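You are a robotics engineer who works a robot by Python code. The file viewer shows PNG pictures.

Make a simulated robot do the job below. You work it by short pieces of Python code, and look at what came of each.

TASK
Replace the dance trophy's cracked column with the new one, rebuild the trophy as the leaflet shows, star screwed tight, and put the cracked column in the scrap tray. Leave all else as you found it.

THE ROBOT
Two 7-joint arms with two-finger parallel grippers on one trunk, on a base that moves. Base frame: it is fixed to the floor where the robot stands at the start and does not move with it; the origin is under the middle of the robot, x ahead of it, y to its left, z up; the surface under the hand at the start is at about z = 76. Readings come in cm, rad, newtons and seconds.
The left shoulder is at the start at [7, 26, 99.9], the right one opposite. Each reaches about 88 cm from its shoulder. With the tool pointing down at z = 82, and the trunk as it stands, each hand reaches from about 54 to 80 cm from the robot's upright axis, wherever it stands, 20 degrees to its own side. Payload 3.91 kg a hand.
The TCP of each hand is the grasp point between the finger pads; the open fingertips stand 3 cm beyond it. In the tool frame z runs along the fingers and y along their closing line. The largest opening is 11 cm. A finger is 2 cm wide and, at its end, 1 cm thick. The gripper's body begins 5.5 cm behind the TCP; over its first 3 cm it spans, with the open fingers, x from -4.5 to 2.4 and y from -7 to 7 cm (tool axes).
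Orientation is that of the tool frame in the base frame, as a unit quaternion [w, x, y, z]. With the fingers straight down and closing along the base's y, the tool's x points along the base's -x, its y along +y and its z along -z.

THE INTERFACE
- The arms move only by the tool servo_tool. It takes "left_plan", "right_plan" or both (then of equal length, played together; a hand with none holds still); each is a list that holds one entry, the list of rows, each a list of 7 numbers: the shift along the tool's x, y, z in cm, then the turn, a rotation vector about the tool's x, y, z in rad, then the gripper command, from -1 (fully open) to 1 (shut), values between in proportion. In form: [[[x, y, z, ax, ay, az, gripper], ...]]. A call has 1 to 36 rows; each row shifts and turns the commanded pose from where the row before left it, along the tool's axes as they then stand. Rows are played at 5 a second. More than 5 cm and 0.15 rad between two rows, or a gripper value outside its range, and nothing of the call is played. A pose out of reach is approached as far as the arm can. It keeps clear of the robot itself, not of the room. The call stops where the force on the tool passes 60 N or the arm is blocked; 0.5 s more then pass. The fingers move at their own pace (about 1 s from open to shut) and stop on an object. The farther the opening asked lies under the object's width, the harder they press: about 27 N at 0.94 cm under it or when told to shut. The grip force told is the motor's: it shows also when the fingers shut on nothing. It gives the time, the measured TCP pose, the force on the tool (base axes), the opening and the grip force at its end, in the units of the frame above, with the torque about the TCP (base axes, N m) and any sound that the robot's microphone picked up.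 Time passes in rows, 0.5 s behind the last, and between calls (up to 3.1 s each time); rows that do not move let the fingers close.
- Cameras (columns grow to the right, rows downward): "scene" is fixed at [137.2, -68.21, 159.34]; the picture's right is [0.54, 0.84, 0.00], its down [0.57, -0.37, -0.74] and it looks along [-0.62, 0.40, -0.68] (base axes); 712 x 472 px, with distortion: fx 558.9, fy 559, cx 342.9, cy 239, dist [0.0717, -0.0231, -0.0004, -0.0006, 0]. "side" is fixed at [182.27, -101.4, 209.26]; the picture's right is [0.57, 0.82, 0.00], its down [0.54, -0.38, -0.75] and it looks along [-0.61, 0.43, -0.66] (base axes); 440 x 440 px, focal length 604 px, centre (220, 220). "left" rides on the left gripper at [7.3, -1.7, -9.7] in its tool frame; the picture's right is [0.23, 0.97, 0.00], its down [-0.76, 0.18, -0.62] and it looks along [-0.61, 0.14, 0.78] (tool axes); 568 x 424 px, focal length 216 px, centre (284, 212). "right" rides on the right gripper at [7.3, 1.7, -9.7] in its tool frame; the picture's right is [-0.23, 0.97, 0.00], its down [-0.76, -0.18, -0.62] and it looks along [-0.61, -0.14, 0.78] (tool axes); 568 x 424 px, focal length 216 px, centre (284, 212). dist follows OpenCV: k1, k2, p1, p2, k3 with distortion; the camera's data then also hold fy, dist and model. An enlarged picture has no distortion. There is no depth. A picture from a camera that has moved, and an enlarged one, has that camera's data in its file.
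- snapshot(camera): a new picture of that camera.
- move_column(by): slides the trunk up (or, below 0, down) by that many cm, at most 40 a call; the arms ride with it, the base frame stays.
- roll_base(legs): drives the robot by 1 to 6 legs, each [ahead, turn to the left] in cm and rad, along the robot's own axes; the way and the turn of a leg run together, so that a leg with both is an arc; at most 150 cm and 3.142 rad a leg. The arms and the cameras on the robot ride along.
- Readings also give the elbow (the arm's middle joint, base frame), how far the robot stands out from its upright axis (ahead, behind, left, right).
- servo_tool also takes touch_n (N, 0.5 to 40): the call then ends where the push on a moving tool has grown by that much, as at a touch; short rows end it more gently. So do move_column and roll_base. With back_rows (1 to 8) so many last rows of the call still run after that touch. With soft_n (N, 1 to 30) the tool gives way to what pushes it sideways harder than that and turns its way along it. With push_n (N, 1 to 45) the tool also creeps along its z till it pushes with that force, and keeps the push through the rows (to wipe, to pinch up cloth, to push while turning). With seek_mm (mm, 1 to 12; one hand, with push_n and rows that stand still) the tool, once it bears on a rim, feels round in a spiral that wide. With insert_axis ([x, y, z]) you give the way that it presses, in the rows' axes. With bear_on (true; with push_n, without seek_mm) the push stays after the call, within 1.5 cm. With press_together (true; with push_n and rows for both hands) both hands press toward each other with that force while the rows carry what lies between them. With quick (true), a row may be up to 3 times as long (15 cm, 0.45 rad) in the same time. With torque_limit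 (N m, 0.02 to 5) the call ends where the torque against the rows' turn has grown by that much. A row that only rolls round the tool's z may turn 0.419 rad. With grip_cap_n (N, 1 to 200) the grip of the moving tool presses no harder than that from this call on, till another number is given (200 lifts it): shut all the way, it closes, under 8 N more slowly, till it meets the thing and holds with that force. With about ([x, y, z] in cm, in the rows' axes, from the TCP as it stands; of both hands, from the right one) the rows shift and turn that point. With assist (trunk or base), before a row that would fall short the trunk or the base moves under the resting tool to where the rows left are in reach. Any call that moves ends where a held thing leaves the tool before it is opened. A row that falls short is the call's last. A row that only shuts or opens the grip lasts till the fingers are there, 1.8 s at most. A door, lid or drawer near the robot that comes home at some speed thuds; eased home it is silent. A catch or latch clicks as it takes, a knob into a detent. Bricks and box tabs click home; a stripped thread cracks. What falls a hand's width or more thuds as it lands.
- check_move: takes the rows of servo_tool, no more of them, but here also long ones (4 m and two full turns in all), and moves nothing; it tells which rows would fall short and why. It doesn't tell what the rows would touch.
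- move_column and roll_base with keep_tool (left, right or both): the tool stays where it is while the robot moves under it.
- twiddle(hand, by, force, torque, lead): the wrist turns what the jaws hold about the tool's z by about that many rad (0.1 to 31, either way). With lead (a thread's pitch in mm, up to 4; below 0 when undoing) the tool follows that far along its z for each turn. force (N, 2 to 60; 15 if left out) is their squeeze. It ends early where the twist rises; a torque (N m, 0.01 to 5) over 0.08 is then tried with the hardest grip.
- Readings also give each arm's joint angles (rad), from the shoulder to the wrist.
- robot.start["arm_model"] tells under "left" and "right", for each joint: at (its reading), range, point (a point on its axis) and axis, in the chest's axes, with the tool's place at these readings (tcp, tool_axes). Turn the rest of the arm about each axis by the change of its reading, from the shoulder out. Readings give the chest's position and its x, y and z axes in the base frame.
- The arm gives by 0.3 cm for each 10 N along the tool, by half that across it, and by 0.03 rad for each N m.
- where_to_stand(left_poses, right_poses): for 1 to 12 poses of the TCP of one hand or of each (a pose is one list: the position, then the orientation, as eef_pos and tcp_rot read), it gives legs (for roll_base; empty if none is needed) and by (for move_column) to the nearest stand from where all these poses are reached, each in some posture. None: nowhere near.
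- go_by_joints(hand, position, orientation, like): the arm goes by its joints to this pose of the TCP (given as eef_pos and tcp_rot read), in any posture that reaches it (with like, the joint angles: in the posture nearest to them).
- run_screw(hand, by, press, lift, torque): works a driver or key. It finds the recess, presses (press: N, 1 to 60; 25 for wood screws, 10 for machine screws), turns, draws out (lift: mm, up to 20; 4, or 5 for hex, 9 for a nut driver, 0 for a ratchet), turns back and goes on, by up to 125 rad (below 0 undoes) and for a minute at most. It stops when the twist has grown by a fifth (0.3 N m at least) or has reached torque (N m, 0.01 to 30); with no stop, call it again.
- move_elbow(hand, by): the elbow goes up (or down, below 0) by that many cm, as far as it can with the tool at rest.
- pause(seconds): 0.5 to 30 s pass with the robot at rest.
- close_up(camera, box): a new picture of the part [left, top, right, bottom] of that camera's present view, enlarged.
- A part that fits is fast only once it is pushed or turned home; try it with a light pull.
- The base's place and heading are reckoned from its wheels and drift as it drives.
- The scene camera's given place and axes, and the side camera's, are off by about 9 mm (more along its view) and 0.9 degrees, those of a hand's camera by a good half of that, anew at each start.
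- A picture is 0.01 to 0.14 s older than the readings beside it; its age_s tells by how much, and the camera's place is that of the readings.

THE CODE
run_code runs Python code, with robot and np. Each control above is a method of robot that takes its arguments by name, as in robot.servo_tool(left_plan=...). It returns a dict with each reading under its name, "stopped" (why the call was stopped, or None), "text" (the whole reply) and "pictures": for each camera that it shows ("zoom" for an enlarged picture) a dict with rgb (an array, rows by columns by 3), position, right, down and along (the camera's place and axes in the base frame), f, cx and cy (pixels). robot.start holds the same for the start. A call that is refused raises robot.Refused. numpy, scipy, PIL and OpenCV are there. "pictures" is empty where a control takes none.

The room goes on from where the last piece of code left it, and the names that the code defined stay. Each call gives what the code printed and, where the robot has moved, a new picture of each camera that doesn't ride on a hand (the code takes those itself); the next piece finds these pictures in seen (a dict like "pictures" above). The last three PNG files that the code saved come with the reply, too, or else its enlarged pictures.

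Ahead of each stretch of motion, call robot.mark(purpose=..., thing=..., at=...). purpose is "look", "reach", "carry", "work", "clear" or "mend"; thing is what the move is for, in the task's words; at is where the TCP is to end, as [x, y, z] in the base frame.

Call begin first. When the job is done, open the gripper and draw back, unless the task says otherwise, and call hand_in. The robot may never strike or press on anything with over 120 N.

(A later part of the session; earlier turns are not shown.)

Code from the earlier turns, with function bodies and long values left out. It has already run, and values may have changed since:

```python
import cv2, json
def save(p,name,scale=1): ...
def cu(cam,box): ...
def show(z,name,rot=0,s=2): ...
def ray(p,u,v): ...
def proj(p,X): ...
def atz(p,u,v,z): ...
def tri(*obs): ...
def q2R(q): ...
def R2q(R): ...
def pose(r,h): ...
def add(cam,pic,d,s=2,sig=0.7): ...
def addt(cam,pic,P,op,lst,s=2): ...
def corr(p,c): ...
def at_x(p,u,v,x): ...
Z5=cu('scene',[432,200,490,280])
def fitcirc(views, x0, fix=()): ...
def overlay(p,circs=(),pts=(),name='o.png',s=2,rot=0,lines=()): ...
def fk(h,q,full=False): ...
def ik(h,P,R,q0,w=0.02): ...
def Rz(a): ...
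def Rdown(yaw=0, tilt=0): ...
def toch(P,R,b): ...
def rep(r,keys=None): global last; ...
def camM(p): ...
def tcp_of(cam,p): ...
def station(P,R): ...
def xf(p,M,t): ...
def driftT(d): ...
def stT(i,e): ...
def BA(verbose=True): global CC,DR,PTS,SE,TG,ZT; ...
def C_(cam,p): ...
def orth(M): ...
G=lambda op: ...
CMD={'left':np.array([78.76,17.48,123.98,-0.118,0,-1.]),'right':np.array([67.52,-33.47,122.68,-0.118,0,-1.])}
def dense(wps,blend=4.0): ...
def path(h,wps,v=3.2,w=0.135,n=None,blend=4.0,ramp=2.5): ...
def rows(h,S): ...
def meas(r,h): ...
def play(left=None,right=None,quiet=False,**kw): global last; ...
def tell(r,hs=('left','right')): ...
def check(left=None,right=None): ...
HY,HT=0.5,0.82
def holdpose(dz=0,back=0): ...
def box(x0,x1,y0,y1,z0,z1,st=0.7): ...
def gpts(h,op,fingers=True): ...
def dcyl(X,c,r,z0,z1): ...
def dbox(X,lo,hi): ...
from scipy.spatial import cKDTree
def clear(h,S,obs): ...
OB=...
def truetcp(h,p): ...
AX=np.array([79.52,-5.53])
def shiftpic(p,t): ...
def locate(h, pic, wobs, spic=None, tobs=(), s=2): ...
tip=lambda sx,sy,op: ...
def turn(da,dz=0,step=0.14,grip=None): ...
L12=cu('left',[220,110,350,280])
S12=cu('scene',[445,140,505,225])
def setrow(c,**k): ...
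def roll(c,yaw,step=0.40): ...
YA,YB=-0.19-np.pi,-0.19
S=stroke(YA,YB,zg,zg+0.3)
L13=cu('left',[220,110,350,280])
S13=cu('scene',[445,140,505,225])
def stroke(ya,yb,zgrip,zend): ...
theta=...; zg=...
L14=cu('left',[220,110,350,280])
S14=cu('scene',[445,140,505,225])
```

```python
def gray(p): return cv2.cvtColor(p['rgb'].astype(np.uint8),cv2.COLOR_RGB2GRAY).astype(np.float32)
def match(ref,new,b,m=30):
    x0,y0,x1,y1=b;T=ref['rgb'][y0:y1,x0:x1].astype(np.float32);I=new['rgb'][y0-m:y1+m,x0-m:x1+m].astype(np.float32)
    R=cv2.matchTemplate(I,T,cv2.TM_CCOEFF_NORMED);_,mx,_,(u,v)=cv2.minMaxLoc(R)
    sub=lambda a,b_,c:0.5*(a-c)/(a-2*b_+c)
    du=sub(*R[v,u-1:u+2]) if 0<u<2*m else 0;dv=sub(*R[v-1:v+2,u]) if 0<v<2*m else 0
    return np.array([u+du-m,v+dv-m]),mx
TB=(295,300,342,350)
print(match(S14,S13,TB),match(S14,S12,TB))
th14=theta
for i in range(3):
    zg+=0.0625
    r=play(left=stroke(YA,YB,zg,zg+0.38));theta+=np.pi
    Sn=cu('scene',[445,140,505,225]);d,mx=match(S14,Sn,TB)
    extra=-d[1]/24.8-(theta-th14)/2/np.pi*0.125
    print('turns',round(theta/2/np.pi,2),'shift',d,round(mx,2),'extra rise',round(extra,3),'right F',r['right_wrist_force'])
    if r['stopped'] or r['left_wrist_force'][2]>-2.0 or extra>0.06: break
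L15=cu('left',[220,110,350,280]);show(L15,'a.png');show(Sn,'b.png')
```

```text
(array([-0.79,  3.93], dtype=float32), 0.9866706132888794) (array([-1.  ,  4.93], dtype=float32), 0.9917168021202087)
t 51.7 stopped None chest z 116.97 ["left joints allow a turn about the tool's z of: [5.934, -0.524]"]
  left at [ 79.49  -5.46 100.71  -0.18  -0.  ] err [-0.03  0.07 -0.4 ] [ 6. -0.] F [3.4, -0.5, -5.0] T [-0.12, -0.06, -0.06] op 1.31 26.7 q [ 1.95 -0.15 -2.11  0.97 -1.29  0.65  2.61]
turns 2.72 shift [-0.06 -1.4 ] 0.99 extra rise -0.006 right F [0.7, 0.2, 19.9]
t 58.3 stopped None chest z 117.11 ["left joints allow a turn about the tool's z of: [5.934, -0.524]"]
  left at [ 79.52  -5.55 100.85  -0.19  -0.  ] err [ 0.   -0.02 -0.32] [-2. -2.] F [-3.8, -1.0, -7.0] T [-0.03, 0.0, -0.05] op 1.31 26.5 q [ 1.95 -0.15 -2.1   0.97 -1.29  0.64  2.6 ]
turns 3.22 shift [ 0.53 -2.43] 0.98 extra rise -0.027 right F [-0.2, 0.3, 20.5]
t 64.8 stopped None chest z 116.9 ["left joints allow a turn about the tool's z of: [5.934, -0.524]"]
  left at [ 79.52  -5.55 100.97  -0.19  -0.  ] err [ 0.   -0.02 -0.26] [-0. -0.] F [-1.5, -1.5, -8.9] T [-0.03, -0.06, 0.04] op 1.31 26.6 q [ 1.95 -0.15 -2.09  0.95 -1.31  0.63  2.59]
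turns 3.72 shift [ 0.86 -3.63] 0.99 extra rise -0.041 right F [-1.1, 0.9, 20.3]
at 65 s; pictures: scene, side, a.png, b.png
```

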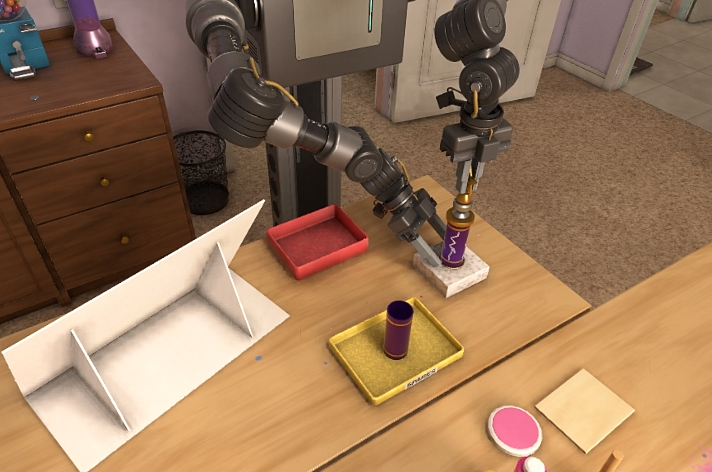

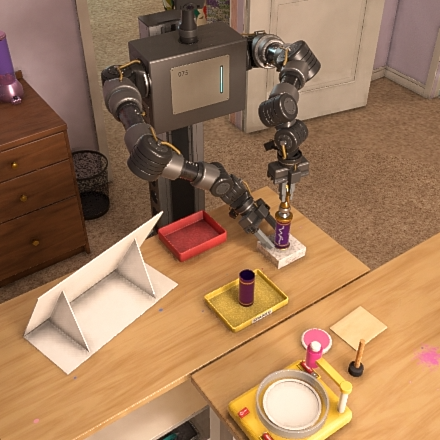

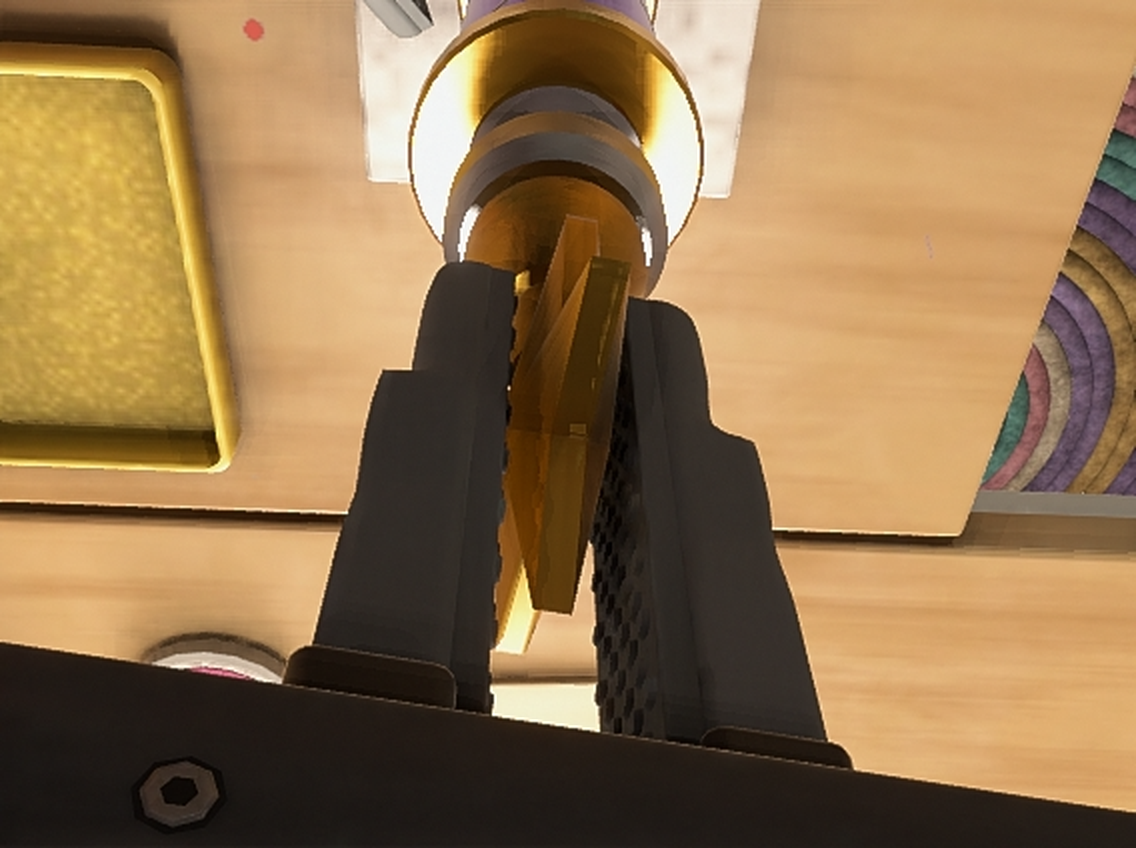

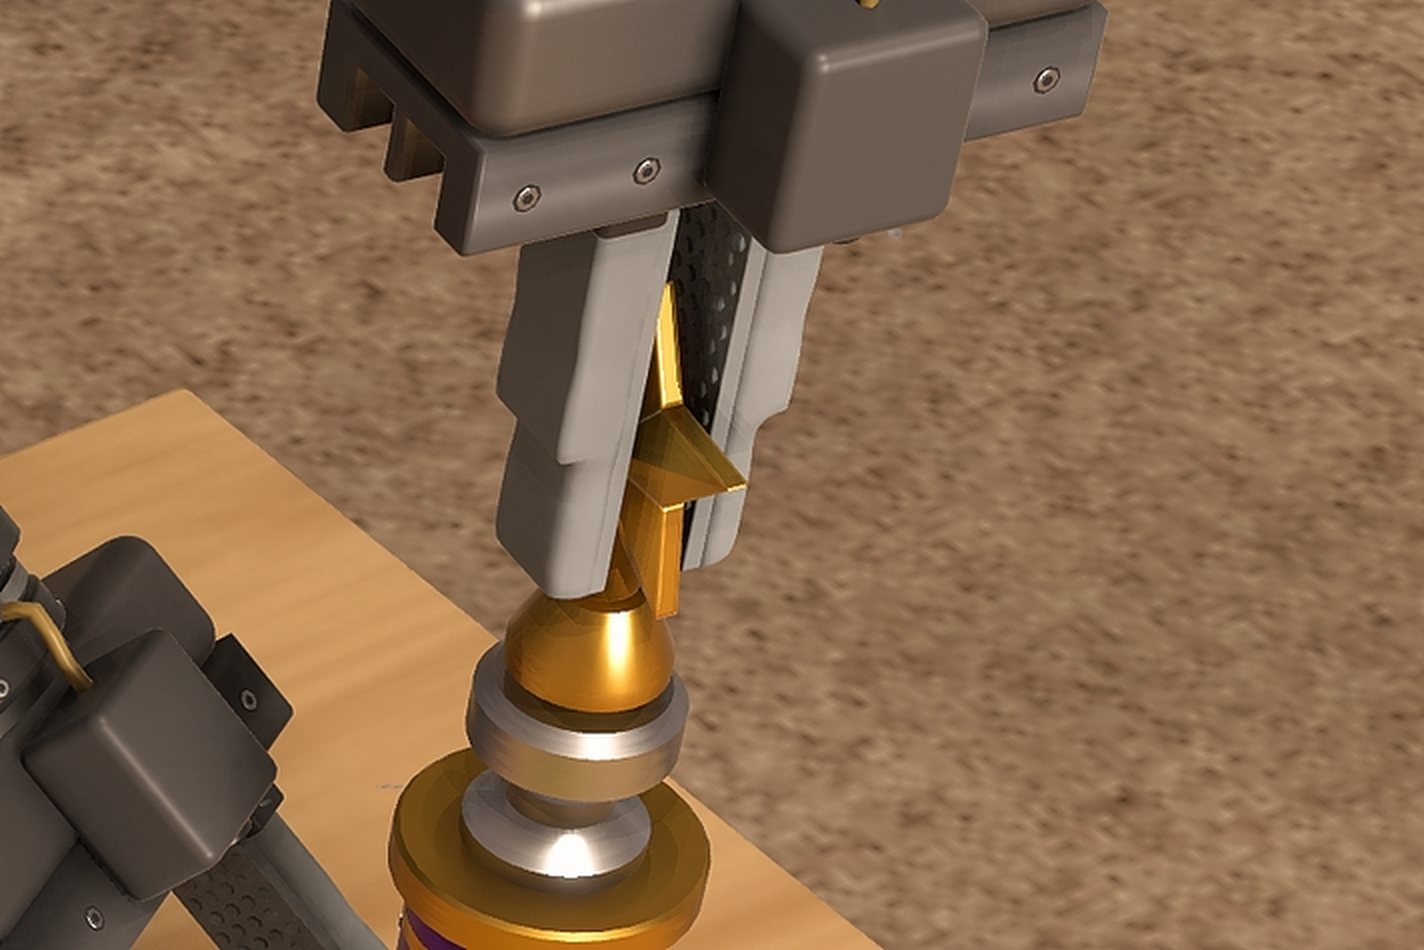

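```python
zg-=0.05
for i in range(6):
    zg+=0.05
    r=play(left=stroke(YA,YB,zg,zg+0.36));theta+=np.pi
    Sn=cu('scene',[445,140,505,225]);d,mx=match(S14,Sn,TB)
    extra=-d[1]/24.8-(theta-th14)/2/np.pi*0.1
    print('turns',round(theta/2/np.pi,2),'shift',d,round(mx,2),'extra rise',round(extra,3),'right F',r['right_wrist_force'])
    if r['stopped'] or r['left_wrist_force'][2]>-2.0 or extra>0.06: break
L15=cu('left',[220,110,350,280]);show(L15,'a.png');show(Sn,'b.png')
```

```text
t 71.5 stopped None chest z 116.83 ["left joints allow a turn about the tool's z of: [5.934, -0.524]"]
  left at [ 79.68  -5.47 101.39  -0.19   0.  ] err [0.16 0.06 0.18] [4. 4.] F [0.2, -1.0, -0.5] T [0.0, 0.01, 0.02] op 1.31 26.8 q [ 1.95 -0.15 -2.08  0.95 -1.33  0.62  2.58]
turns 4.22 shift [  5.17 -13.99] 0.98 extra rise 0.364 right F [-0.2, -0.9, 20.6]
at 72 s; pictures: scene, side, a.png, b.png
```

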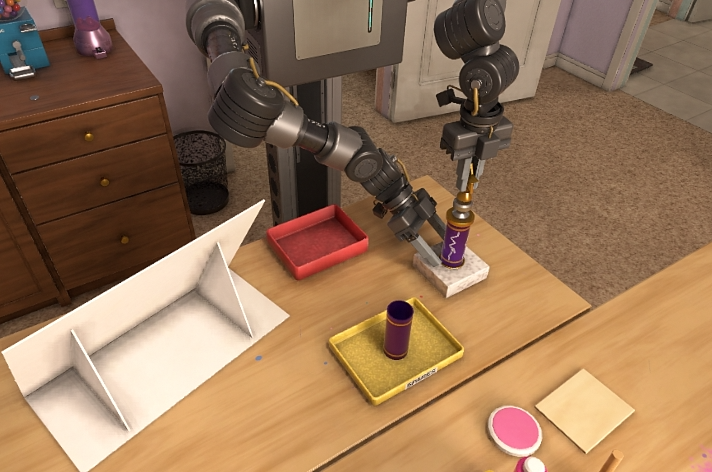

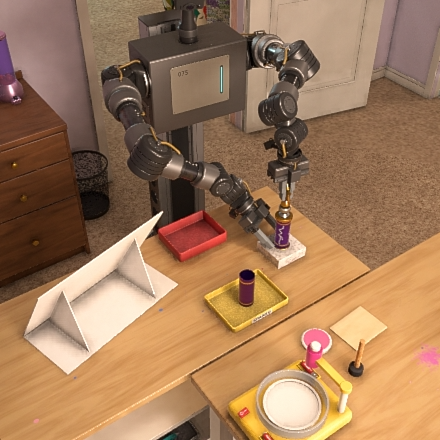

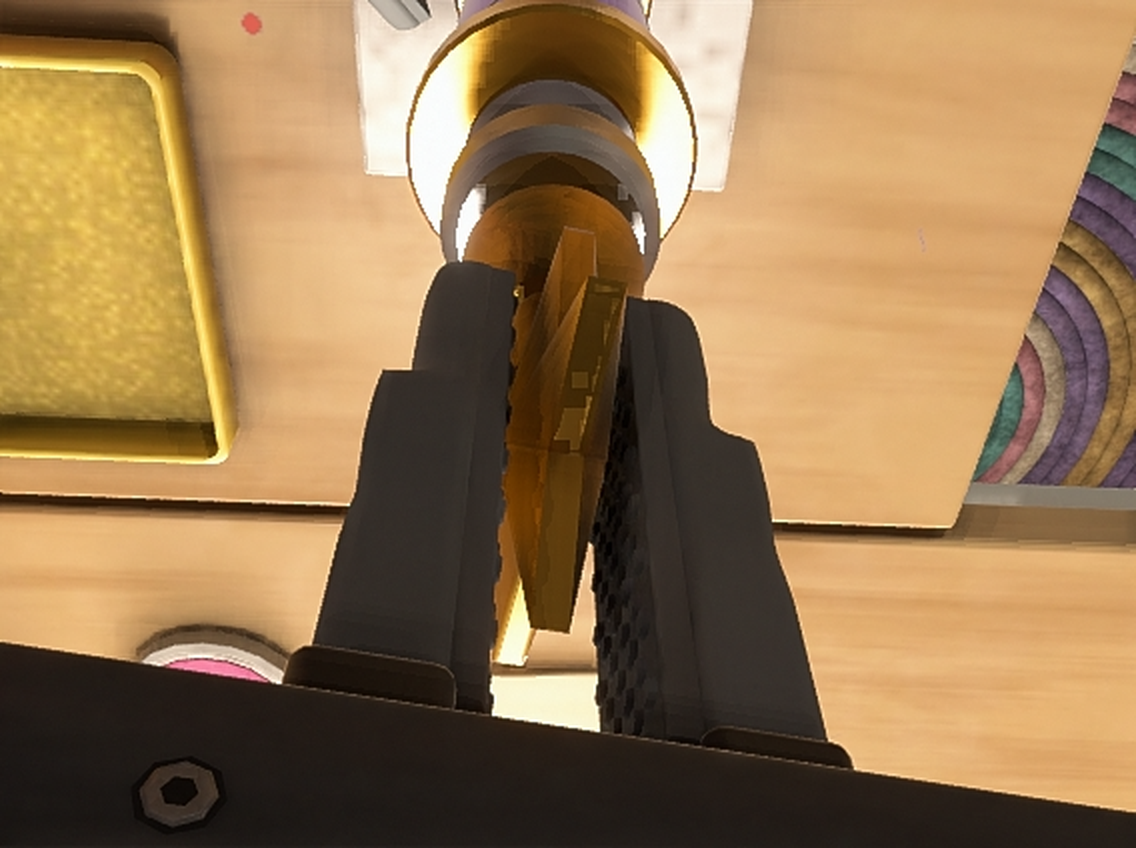

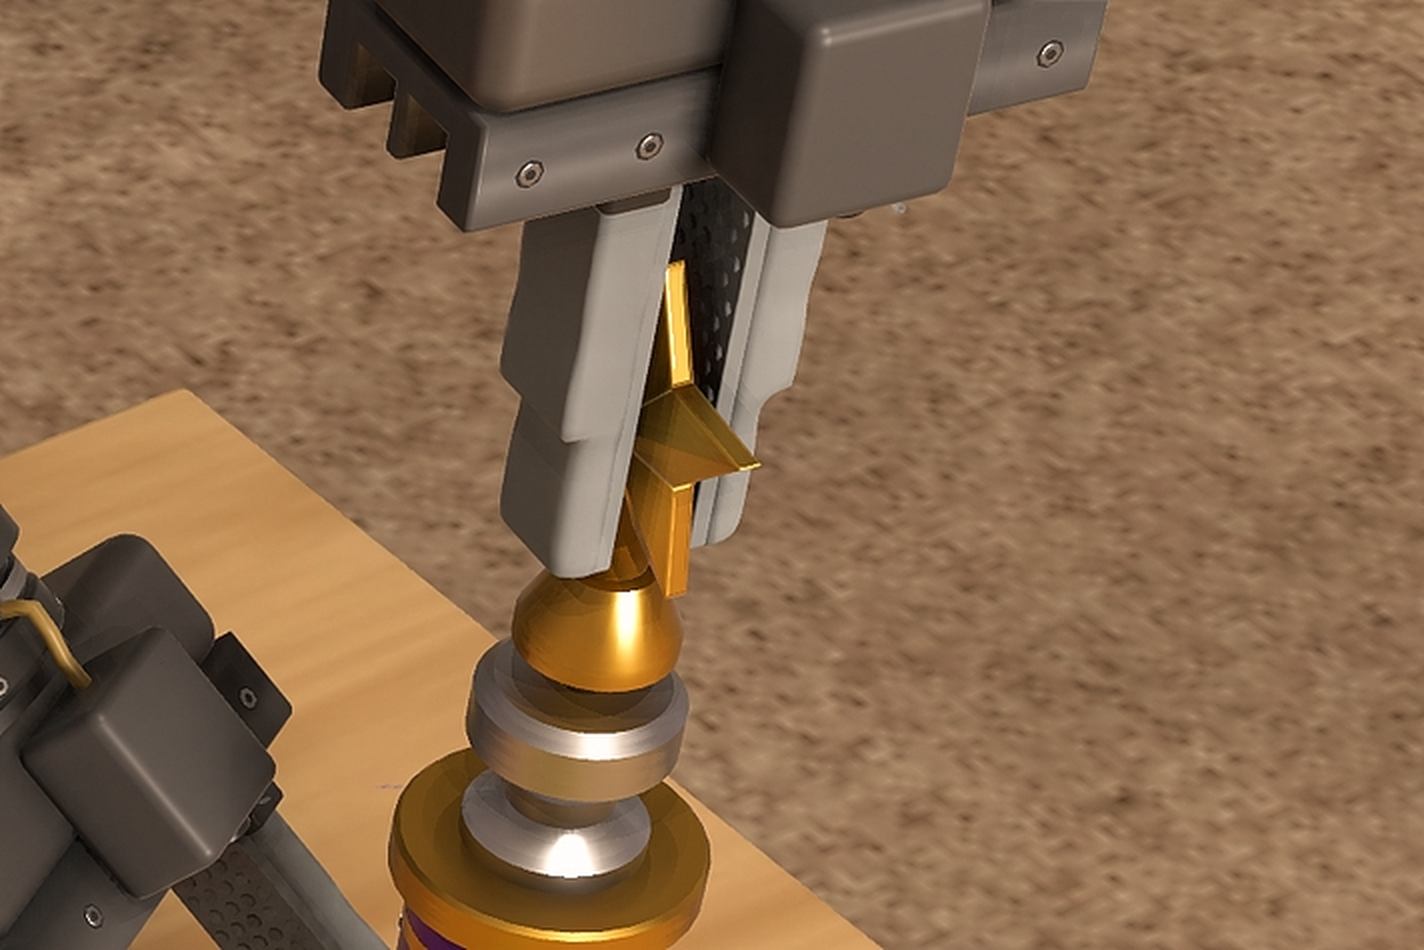

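```python
FREE=CMD['left'].copy();Sfree=Sn;Lfree=L15;print(FREE)
Z5c=C_('scene',Z5)
PR={}
for n,pts,z,rr in [('cap top',[(538,160),(560,115),(610,85),(872,195),(845,135),(850,243),(780,279),(700,281),(600,250),(550,205)],91.7,2.6),('cap bottom',[(545,240),(600,291),(680,317),(760,320),(830,296)],91,2.7),
  ('washer top',[(448,690),(470,750),(530,793),(620,810),(700,791),(748,745),(757,715)],79.9,2.6),
  ('riser band top',[(620,20),(650,68),(700,90),(760,96),(820,80),(848,45)],94.8,1.8),
  ('riser band bot',[(617,75),(650,115),(700,135),(760,138),(820,117)],94,1.8)]:
    PR[n]=fitcirc([(Z5c,pts,2)],[*AX,z,rr],fix=(0,1));print(n,PR[n])
GY,GT=0.5,0.4
def gpose(X,depth,op,yaw=GY,back=0,tilt=GT):
    # TCP pose that puts the point X on the pads' middle line, depth cm beyond the TCP
    R=Rdown(yaw,tilt);return np.r_[np.array(X,float)-R[:,2]*(depth+back),yaw,tilt,G(op)]
XR=np.r_[AX,94.4]
CMD['right'][:3]=[75.88,-7.12,82.3]
h0=CMD['right'].copy();d=np.array([np.cos(HY),np.sin(HY),0])
wr=[np.r_[h0[:3]-2.0*d+[0,0,2.5],HY,0.8,G(6.6)],np.r_[gpose(XR,1.8,6.2,back=5)[:3]-2.5*d+[0,0,-3],HY,0.5,G(6.3)],gpose(XR,1.8,6,back=3.2)]
Sr=path('right',wr,v=1.7,blend=[2,3])
PARK=np.array([75,15,106,YB,0,1.])
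Sl=path('left',[setrow(FREE,z=104.5),PARK],v=2.8,blend=2.5)
print(len(Sl),len(Sr))
Sr=np.vstack([Sr]);n=max(len(Sl),len(Sr))
pad=lambda S,n:np.vstack([S]+[S[-1:]]*(n-len(S)))
Sl=pad(Sl,n);Sr=pad(Sr,n)
OB['star']=(AX,0.4,95,96)
clear('right',Sr,OB)
def handgap(Sl,Sr):
    o=[]
    for a,b in zip(Sl,Sr):
        A=a[:3]+np.vstack([gpts('left',(1-a[5])*5.5),box(-2.9,2.9,-1.5,1.5,-2,5.5)])@Rdown(a[3],a[4]).T;B=b[:3]+gpts('right',(1-b[5])*5.5)@Rdown(b[3],b[4]).T
        o.append(cKDTree(A).query(B)[0].min())
    return np.array(o)
print(handgap(Sl,Sr));check(Sl,Sr)
```

```text
[ 79.52  -5.53 101.21  -0.19   0.     1.  ]
cap top (array([79.52, -5.53, 91.73,  2.67]), np.float64(0.066))
cap bottom (array([79.52, -5.53, 90.99,  2.72]), np.float64(0.028))
washer top (array([79.52, -5.53, 79.83,  2.64]), np.float64(0.104))
riser band top (array([79.52, -5.53, 94.84,  1.79]), np.float64(0.071))
riser band bot (array([79.52, -5.53, 93.96,  1.77]), np.float64(0.051))
11 14
right {'col': (0.94, 0), 'cap': (1.48, 7), 'riser': (1.26, 13), 'star': (2.65, 13), 'base': (0.49, 0), 'scrap': (3.36, 0), 'new': (16.88, 0), 'leaf': (21.19, 2), 'table': (3.99, 0)}
[ 6.32  7.45  7.98  8.23  9.06  9.54 10.85 12.73 14.1  14.65 14.24 12.91 11.97 11.57]
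every row is in reach
at 72 s; pictures: scene, side
```

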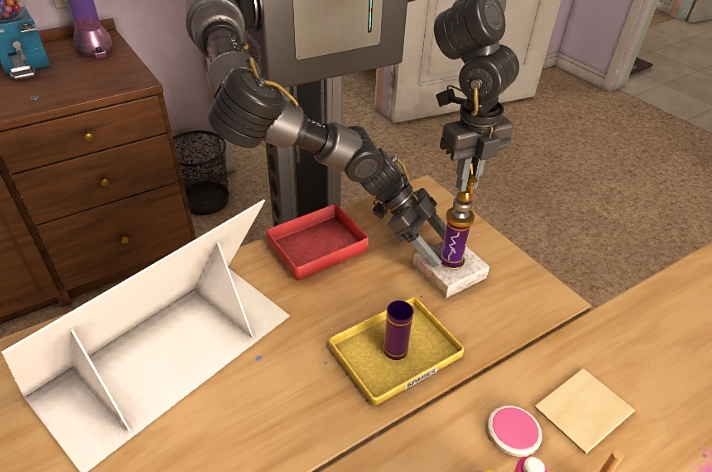

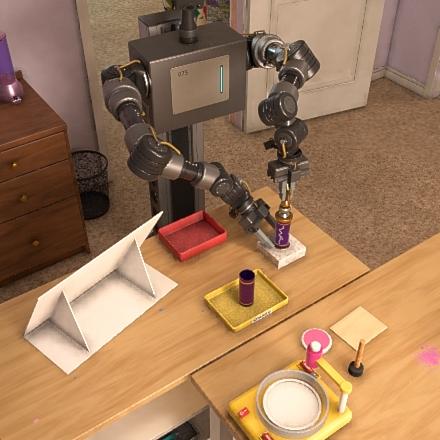

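```python
wr=[np.r_[h0[:3]+[0,0,1.6],HY,HT,G(6.6)],np.r_[h0[:3]-2.2*d+[0,0,4.5],HY,0.76,G(6.6)],np.r_[gpose(XR,1.8,6.2,back=5)[:3]-2.5*d+[0,0,-3],HY,0.5,G(6.3)],gpose(XR,1.8,6,back=3.2)]
Sr=path('right',wr,v=1.8,blend=[.7,2,3]);n=len(Sr)
Sl=path('left',[setrow(FREE,z=104.5),PARK],v=2.8,blend=2.0,n=n)
clear('right',Sr,OB);print(handgap(Sl,Sr).min(),Sl[:4],Sr[:4])
robot.mark(purpose='reach',thing='the silver riser (the left hand carries the star aside)',at=[float(x) for x in Sr[-1][:3]])
r=play(Sl,Sr)
R16=cu('right',[190,60,390,260]);show(R16,'a.png')
S16=cu('scene',[425,155,500,245]);show(S16,'b.png')
L16=robot.snapshot(camera='left')['pictures']['left'];show(L16,'c.png')
print(tcp_of('right',R16)[0])
```

```text
right {'col': (0.83, 0), 'cap': (1.56, 7), 'riser': (1.26, 12), 'star': (2.65, 12), 'base': (0.64, 0), 'scrap': (3.54, 0), 'new': (16.81, 0), 'leaf': (21.31, 2), 'table': (4.14, 0)}
5.932030433966743 [[ 79.52  -5.53 101.86  -0.19   0.     1.  ]
 [ 79.51  -5.47 103.37  -0.19   0.     1.  ]
 [ 79.16  -3.92 104.6   -0.19   0.     1.  ]
 [ 78.7   -1.82 104.77  -0.19   0.     1.  ]] [[75.88 -7.12 82.82  0.5   0.82 -0.2 ]
 [75.74 -7.2  84.01  0.5   0.82 -0.2 ]
 [74.87 -7.67 85.42  0.5   0.79 -0.2 ]
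 [74.23 -8.04 86.96  0.5   0.75 -0.2 ]]
t 75.4 stopped None chest z 117.02 ["left joints allow a turn about the tool's z of: [5.76, -0.349]", "right joints allow a turn about the tool's z of: [0.698, -5.76]"]
  left at [ 75.08  14.97 106.14  -0.19   0.  ] err [ 0.08 -0.03  0.14] [4. 2.] F [0.1, -0.1, 0.0] T [-0.01, -0.01, -0.01] op 1.31 27.2 q [ 2.19  0.42 -2.12  1.67 -1.25  0.53  2.68]
  right at [77.79 -6.34 98.04  0.5   0.4 ] err [-0.02  0.12 -0.97] [4. 1.] F [-0.7, -0.2, -1.0] T [0.01, 0.01, -0.01] op 6.05 0.1 q [ 1.92  0.07 -1.95  1.52 -0.96  0.05  2.46]
[77.81 -6.55 98.19]
at 75 s; pictures: scene, side, a.png, b.png, c.png
```

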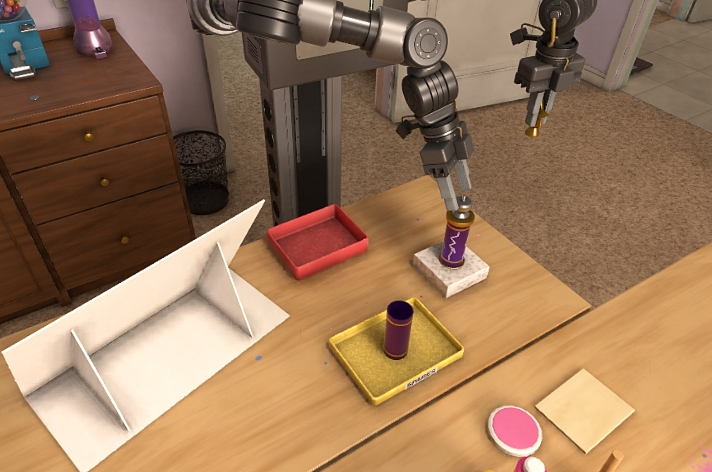

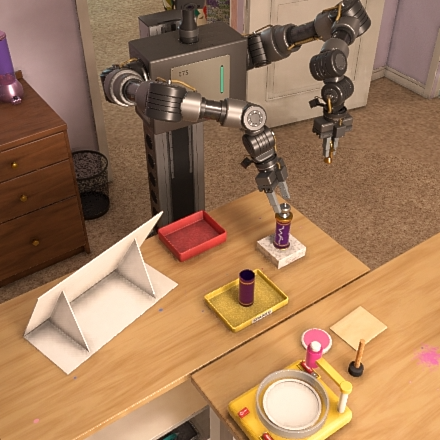

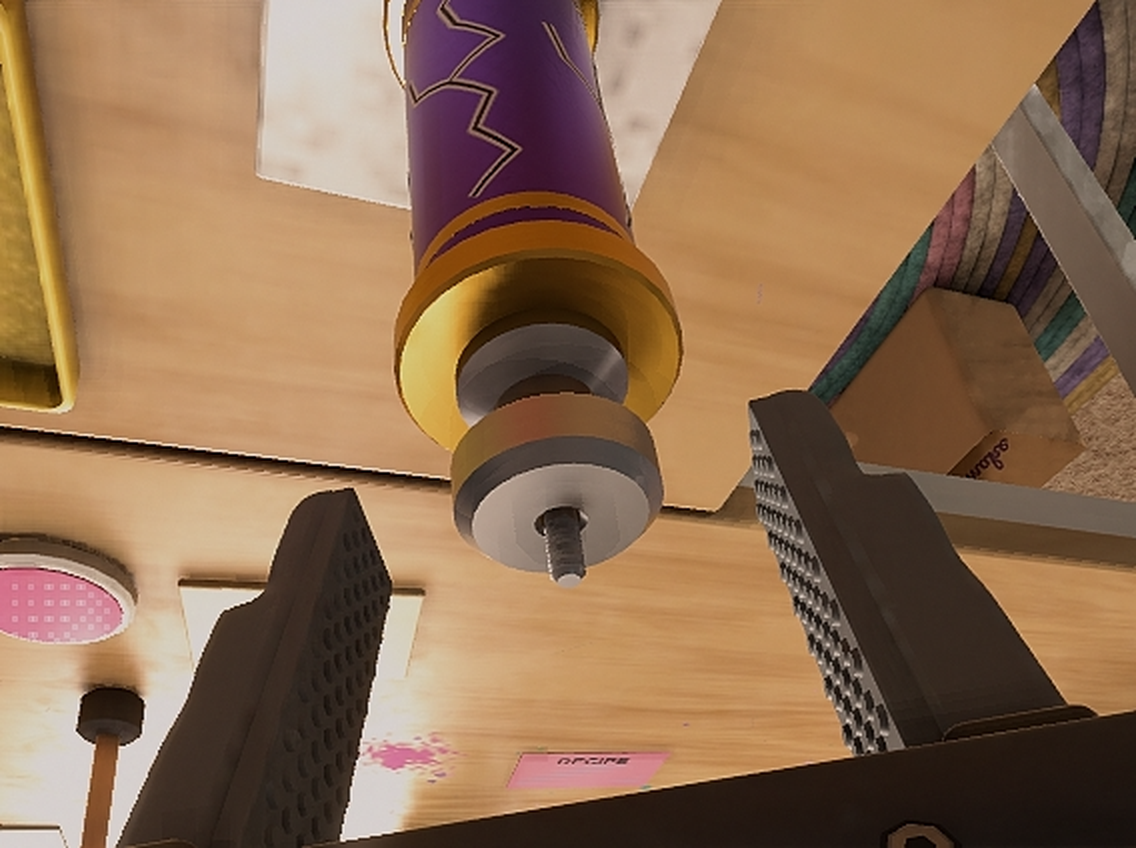

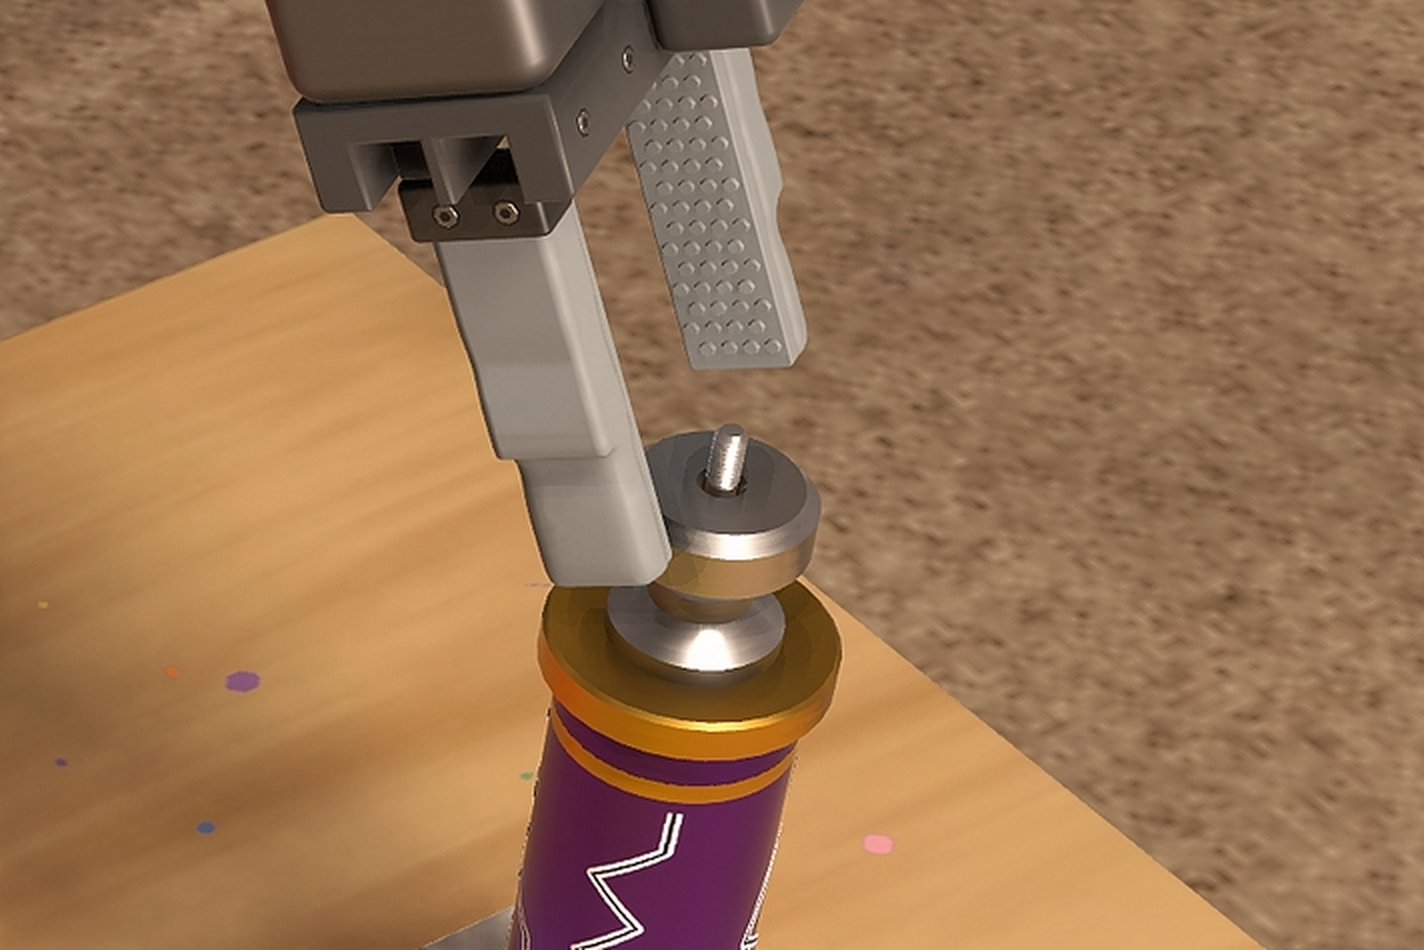

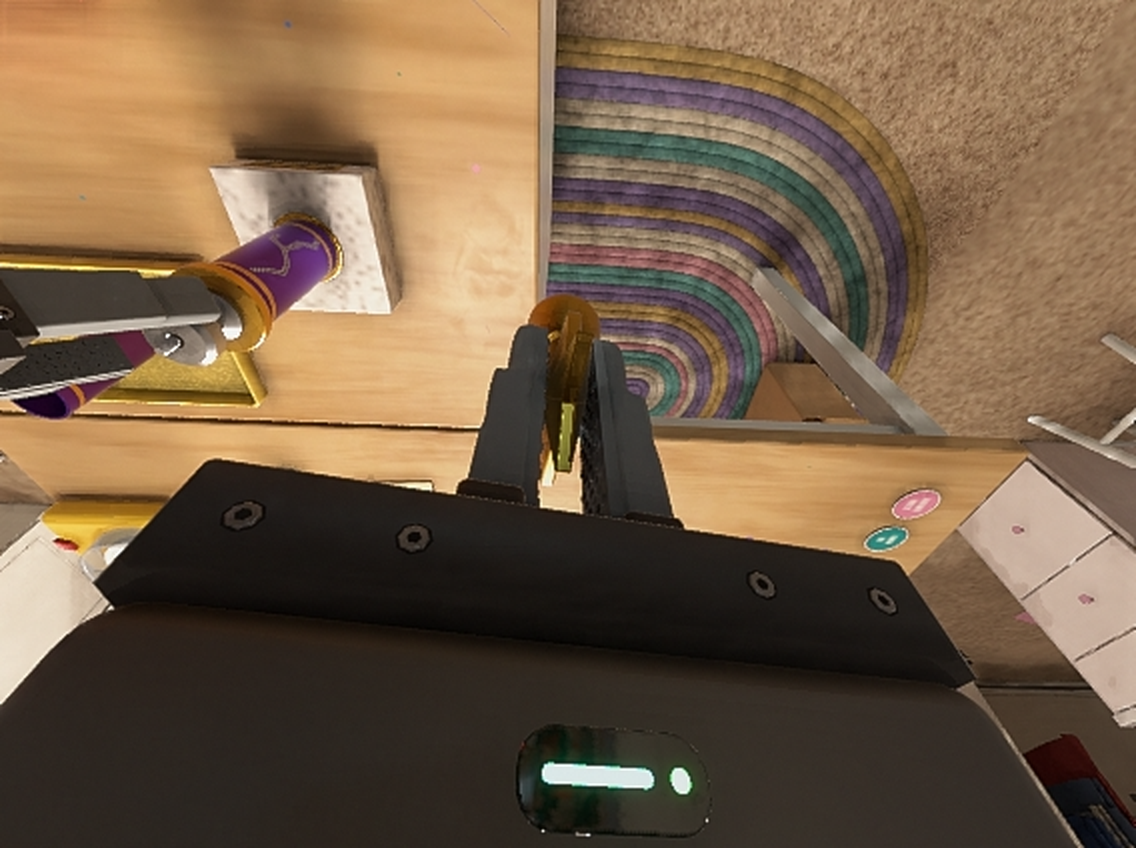

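```python
def on_axis(p,u,v,ax=None,s=2):
    ax=AX if ax is None else ax
    o,d=ray(p,u/s,v/s);t=((ax-o[:2])@d[:2])/(d[:2]@d[:2]);return o+t*d
S16c=C_('scene',S16)
print('rod tip',on_axis(S16c,732,430),'riser top',fitcirc([(S16c,[(806,485),(790,520),(735,535),(680,524),(690,434),(770,443)],2)],[*AX,95,1.5],fix=(0,1)),'hole',fitcirc([(S16c,[(697,483),(708,496),(727,498),(745,489),(747,478)],2)],[*AX,95,.4],fix=(0,1)))
ROD=np.r_[AX,on_axis(S16c,732,430)[2]]
Pt=locate('right',R16,[(ROD,(569,580)),(PTS['B'],(257,176))],S16,[(tip(1,1,6.02),(692,368)),(tip(-1,1,6.02),(791,366))]);print(Pt)
q=C_('right',R16);print(tri((q,569/2,580/2),(S16c,366,215)))
```

```text
rod tip [79.51 -5.53 96.37] riser top (array([79.52, -5.53, 95.2 ,  1.49]), np.float64(0.062)) hole (array([79.52, -5.53, 95.2 ,  0.46]), np.float64(0.041))
res [ 0.3  0.1 -0.2 -0.8 -0.1  0.1 -0.3 -0.4 -0.4  0.8 -0.8 -0.1  0.4 -0.2]
[77.75 -6.43 98.06]
(array([79.61, -5.65, 96.48]), [0.01, 0.01])
at 75 s; pictures: none, as the robot has not moved
```

```python
CMD['right'][:3]=Pt
GR=gpose(XR,1.8,4.8)
robot.mark(purpose='reach',thing='the silver riser',at=[float(x) for x in GR[:3]])
S=list(path('right',[GR],v=1.2));S+=[setrow(GR,g=1.)]*3
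r=play(right=S,grip_cap_n=20)
R17=cu('right',[190,60,390,260]);show(R17,'a.png')
S17=cu('scene',[425,155,500,245]);show(S17,'b.png')
```

```text
t 77.7 stopped None chest z 117.02 ["right joints allow a turn about the tool's z of: [0.698, -5.76]"]
  right at [79.08 -5.79 96.13  0.5   0.4 ] err [0.18 0.08 0.07] [3. 1.] F [-0.3, 0.3, 1.5] T [0.03, -0.05, -0.01] op 3.36 16.3 q [ 1.87  0.03 -1.97  1.46 -0.95  0.04  2.43]
at 78 s; pictures: scene, side, a.png, b.png
```

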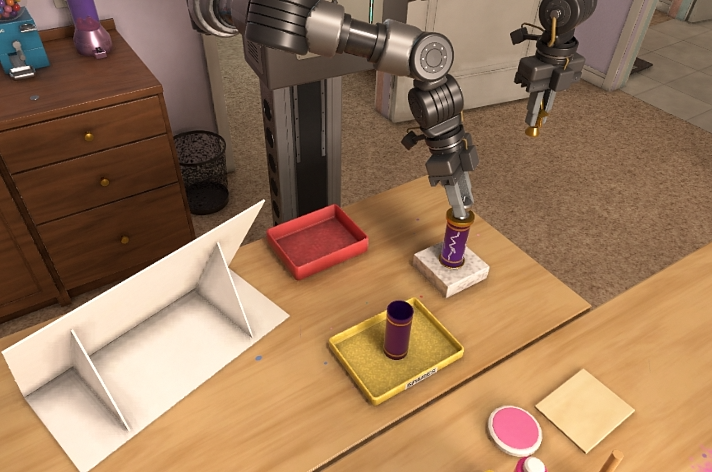

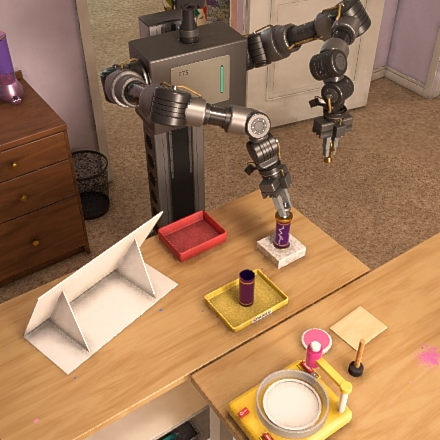

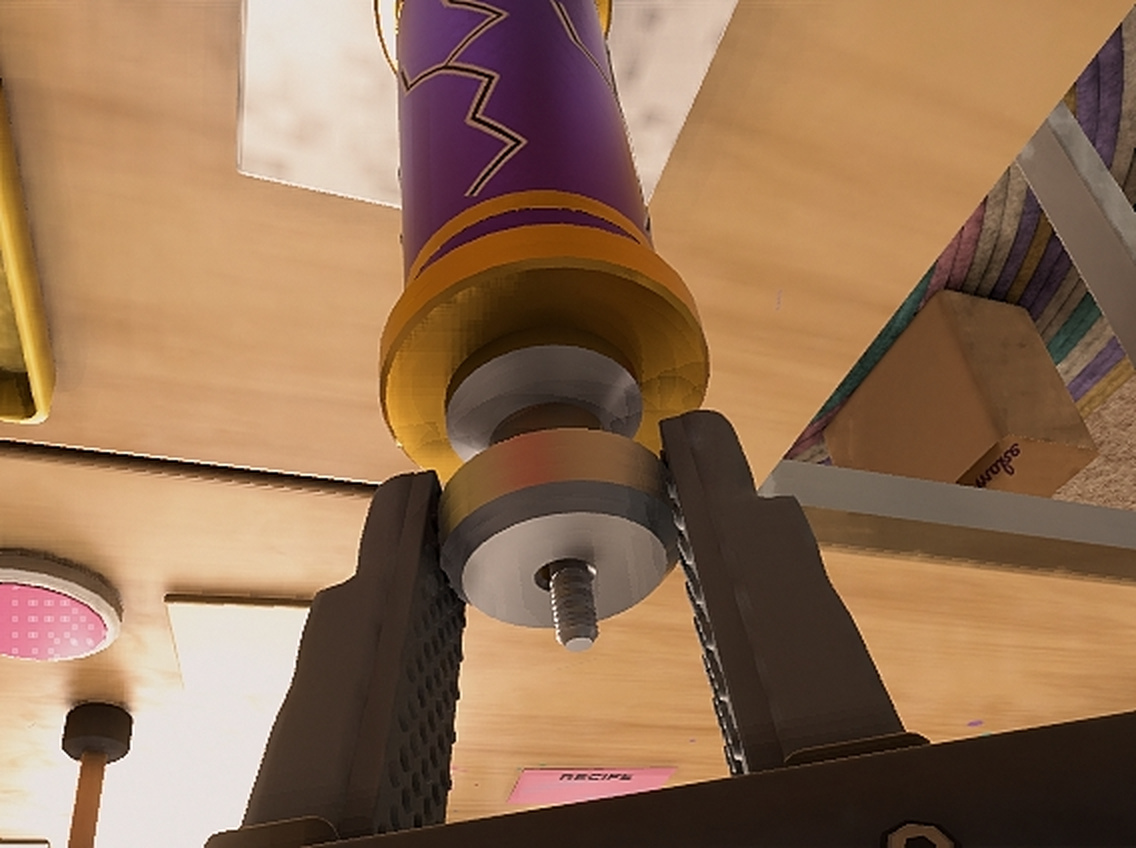

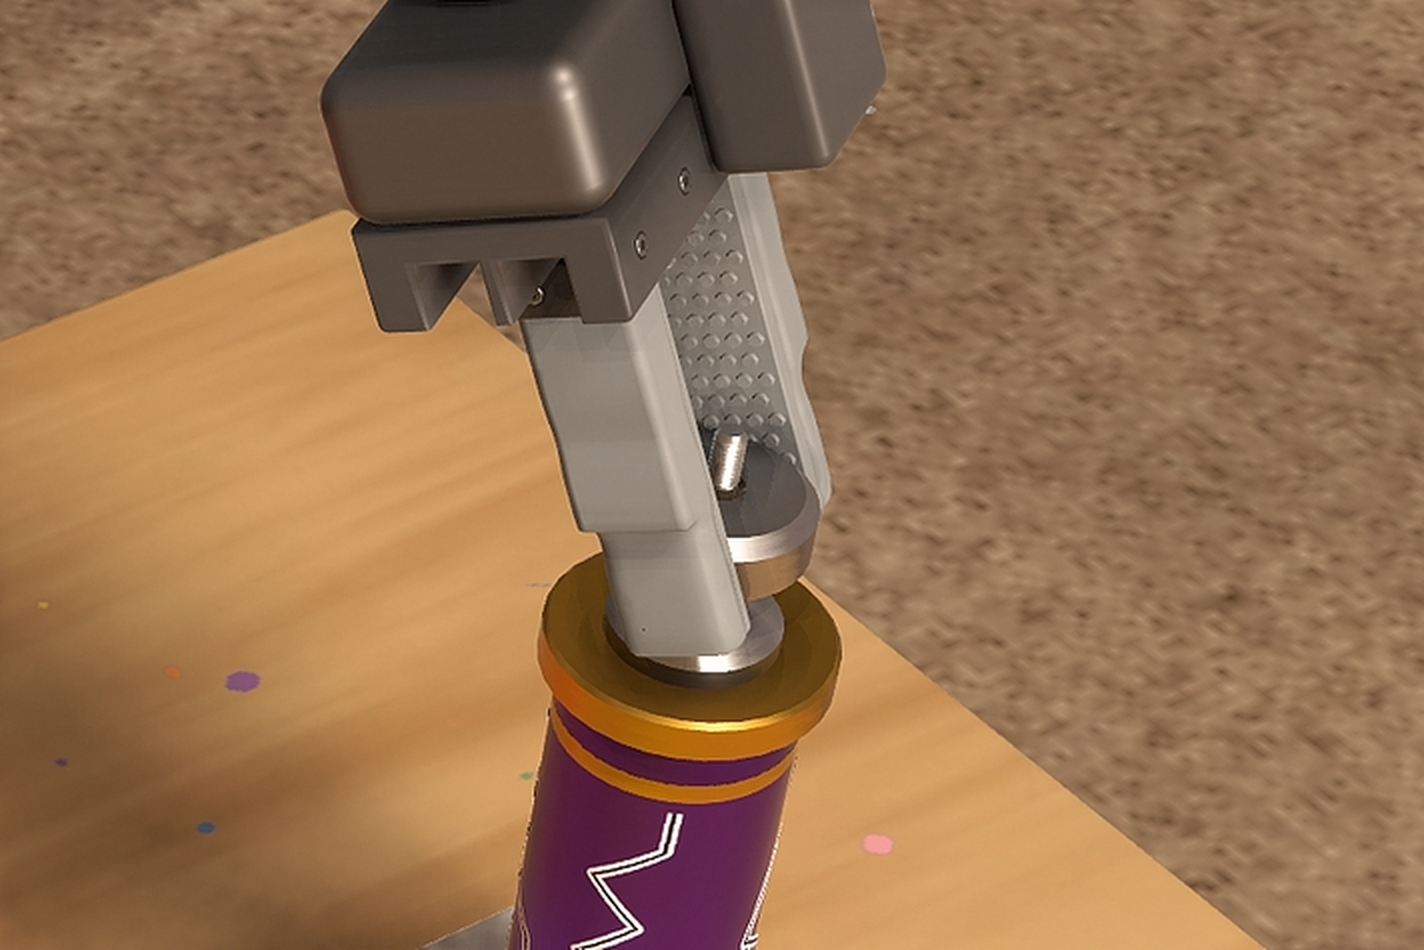

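```python
GRc=CMD['right'].copy()
PK_R=np.array([68.5,-11.5]);PK_C=np.array([73.5,-21.0])
def mv(c,xy=None,dz=0,ref=None,**k):
    c=c.copy()
    if xy is not None: c[:2]+=np.array(xy)-(AX if ref is None else ref)
    c[2]+=dz
    return setrow(c,**k)
robot.mark(purpose='carry',thing='the silver riser',at=[float(x) for x in mv(GRc,PK_R,-15.7)[:3]])
S1_=path('right',[mv(GRc,dz=5.2)],v=0.9,ramp=1.5)
keep=CMD['right'].copy();CMD['right']=S1_[-1].copy()
S2_=path('right',[mv(GRc,dz=7.0),mv(GRc,AX+0.75*(PK_R-AX),6.0),mv(GRc,PK_R,-4),mv(GRc,PK_R,-14.6)],v=2.8,blend=[1.2,4,4],ramp=2.5);CMD['right']=keep
S=np.vstack([S1_,S2_]);print(len(S));OB2=dict(OB);OB2.pop('riser');OB2['star']=(AX,.3,91,96.4)
clear('right',S,OB2)
print('riser-rod gap',[ (round(np.hypot(*(s[:2]-GRc[:2])),1),round(s[2]-GRc[2]+91.73,1)) for s in S])
check(right=S)
```

```text
21
right {'col': (2.34, 0), 'cap': (1.64, 0), 'star': (-0.29, 2), 'base': (3.87, 20), 'scrap': (3.97, 20), 'new': (19.29, 20), 'leaf': (20.51, 15), 'table': (2.41, 20)}
riser-rod gap [(np.float64(0.0), np.float64(92.2)), (np.float64(0.0), np.float64(93.0)), (np.float64(0.0), np.float64(93.9)), (np.float64(0.0), np.float64(94.8)), (np.float64(0.0), np.float64(95.6)), (np.float64(0.0), np.float64(96.5)), (np.float64(0.0), np.float64(96.9)), (np.float64(0.0), np.float64(97.7)), (np.float64(1.2), np.float64(98.6)), (np.float64(3.8), np.float64(98.3)), (np.float64(6.3), np.float64(98.0)), (np.float64(8.7), np.float64(96.9)), (np.float64(10.2), np.float64(94.9)), (np.float64(11.1), np.float64(92.5)), (np.float64(11.8), np.float64(90.0)), (np.float64(12.3), np.float64(87.4)), (np.float64(12.5), np.float64(84.9)), (np.float64(12.5), np.float64(82.3)), (np.float64(12.5), np.float64(79.7)), (np.float64(12.5), np.float64(77.9)), (np.float64(12.5), np.float64(77.1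))]
every row is in reach
at 78 s; pictures: scene, side
```

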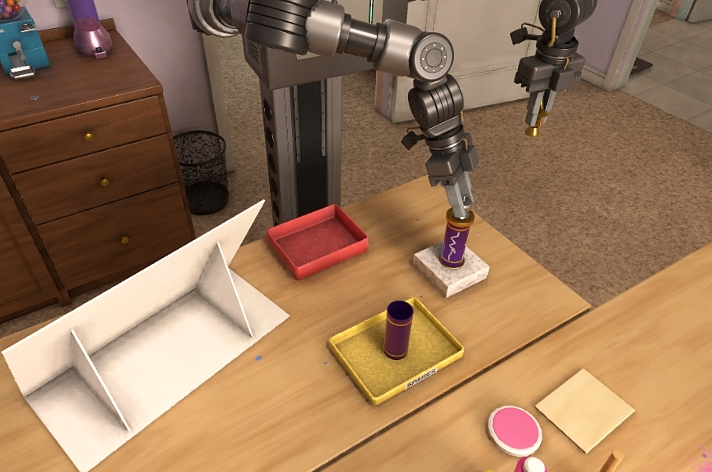

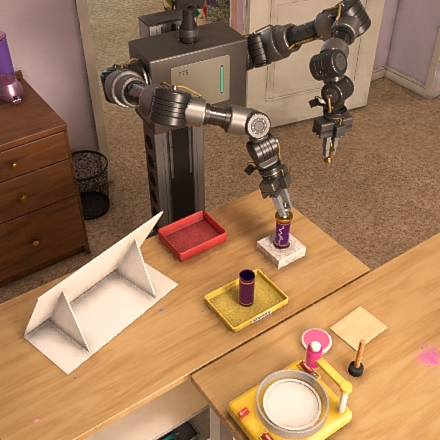

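```python
r=play(right=S)
def touchdown(h,dist,n=2.5,step=0.25,**kw):
    c=CMD[h].copy();k=int(np.ceil(dist/step))
    r=play(**{h:[mv(c,dz=-dist*(i+1)/k) for i in range(k)]},touch_n=n,**kw)
    if r['stopped']: CMD[h][2]=meas(r,h)[2]
    return r
if not r['stopped'] and r['right_opening']>3:
    r=touchdown('right',1.7)
R18=cu('right',[190,60,390,260]);show(R18,'a.png')
S18=cu('scene',[340,200,430,290]);show(S18,'b.png')
```

```text
t 82.4 stopped None chest z 116.84 ["right joints allow a turn about the tool's z of: [0.524, -5.585]"]
  right at [ 67.84 -11.68  81.44   0.5    0.4 ] err [-0.04  0.16 -0.02] [ 3. -1.] F [-0.1, 0.2, -1.0] T [0.0, 0.01, 0.01] op 3.36 15.9 q [ 1.63  0.21 -2.08  1.88 -0.85 -0.42  2.52]
t 84.4 stopped stopped in row 7 (right hand): the force on the tool changed by as much as was asked; the commanded pose now lies on the row's line, as far along as the tool got chest z 116.84 ["right joints allow a turn about the tool's z of: [0.524, -5.585]", "stopped in row 7 (right hand): the force on the tool changed by as much as was asked; the commanded pose now lies on the row's line, as far along as the tool got"]
  right at [ 68.11 -11.95  80.33   0.5    0.4 ] err [ 0.23 -0.11  0.57] [ 3. -1.] F [1.1, -0.4, 0.0] T [0.01, 0.03, 0.0] op 3.35 16.1 q [ 1.61  0.22 -2.08  1.85 -0.83 -0.43  2.49]
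at 84 s; pictures: scene, side, a.png, b.png
```

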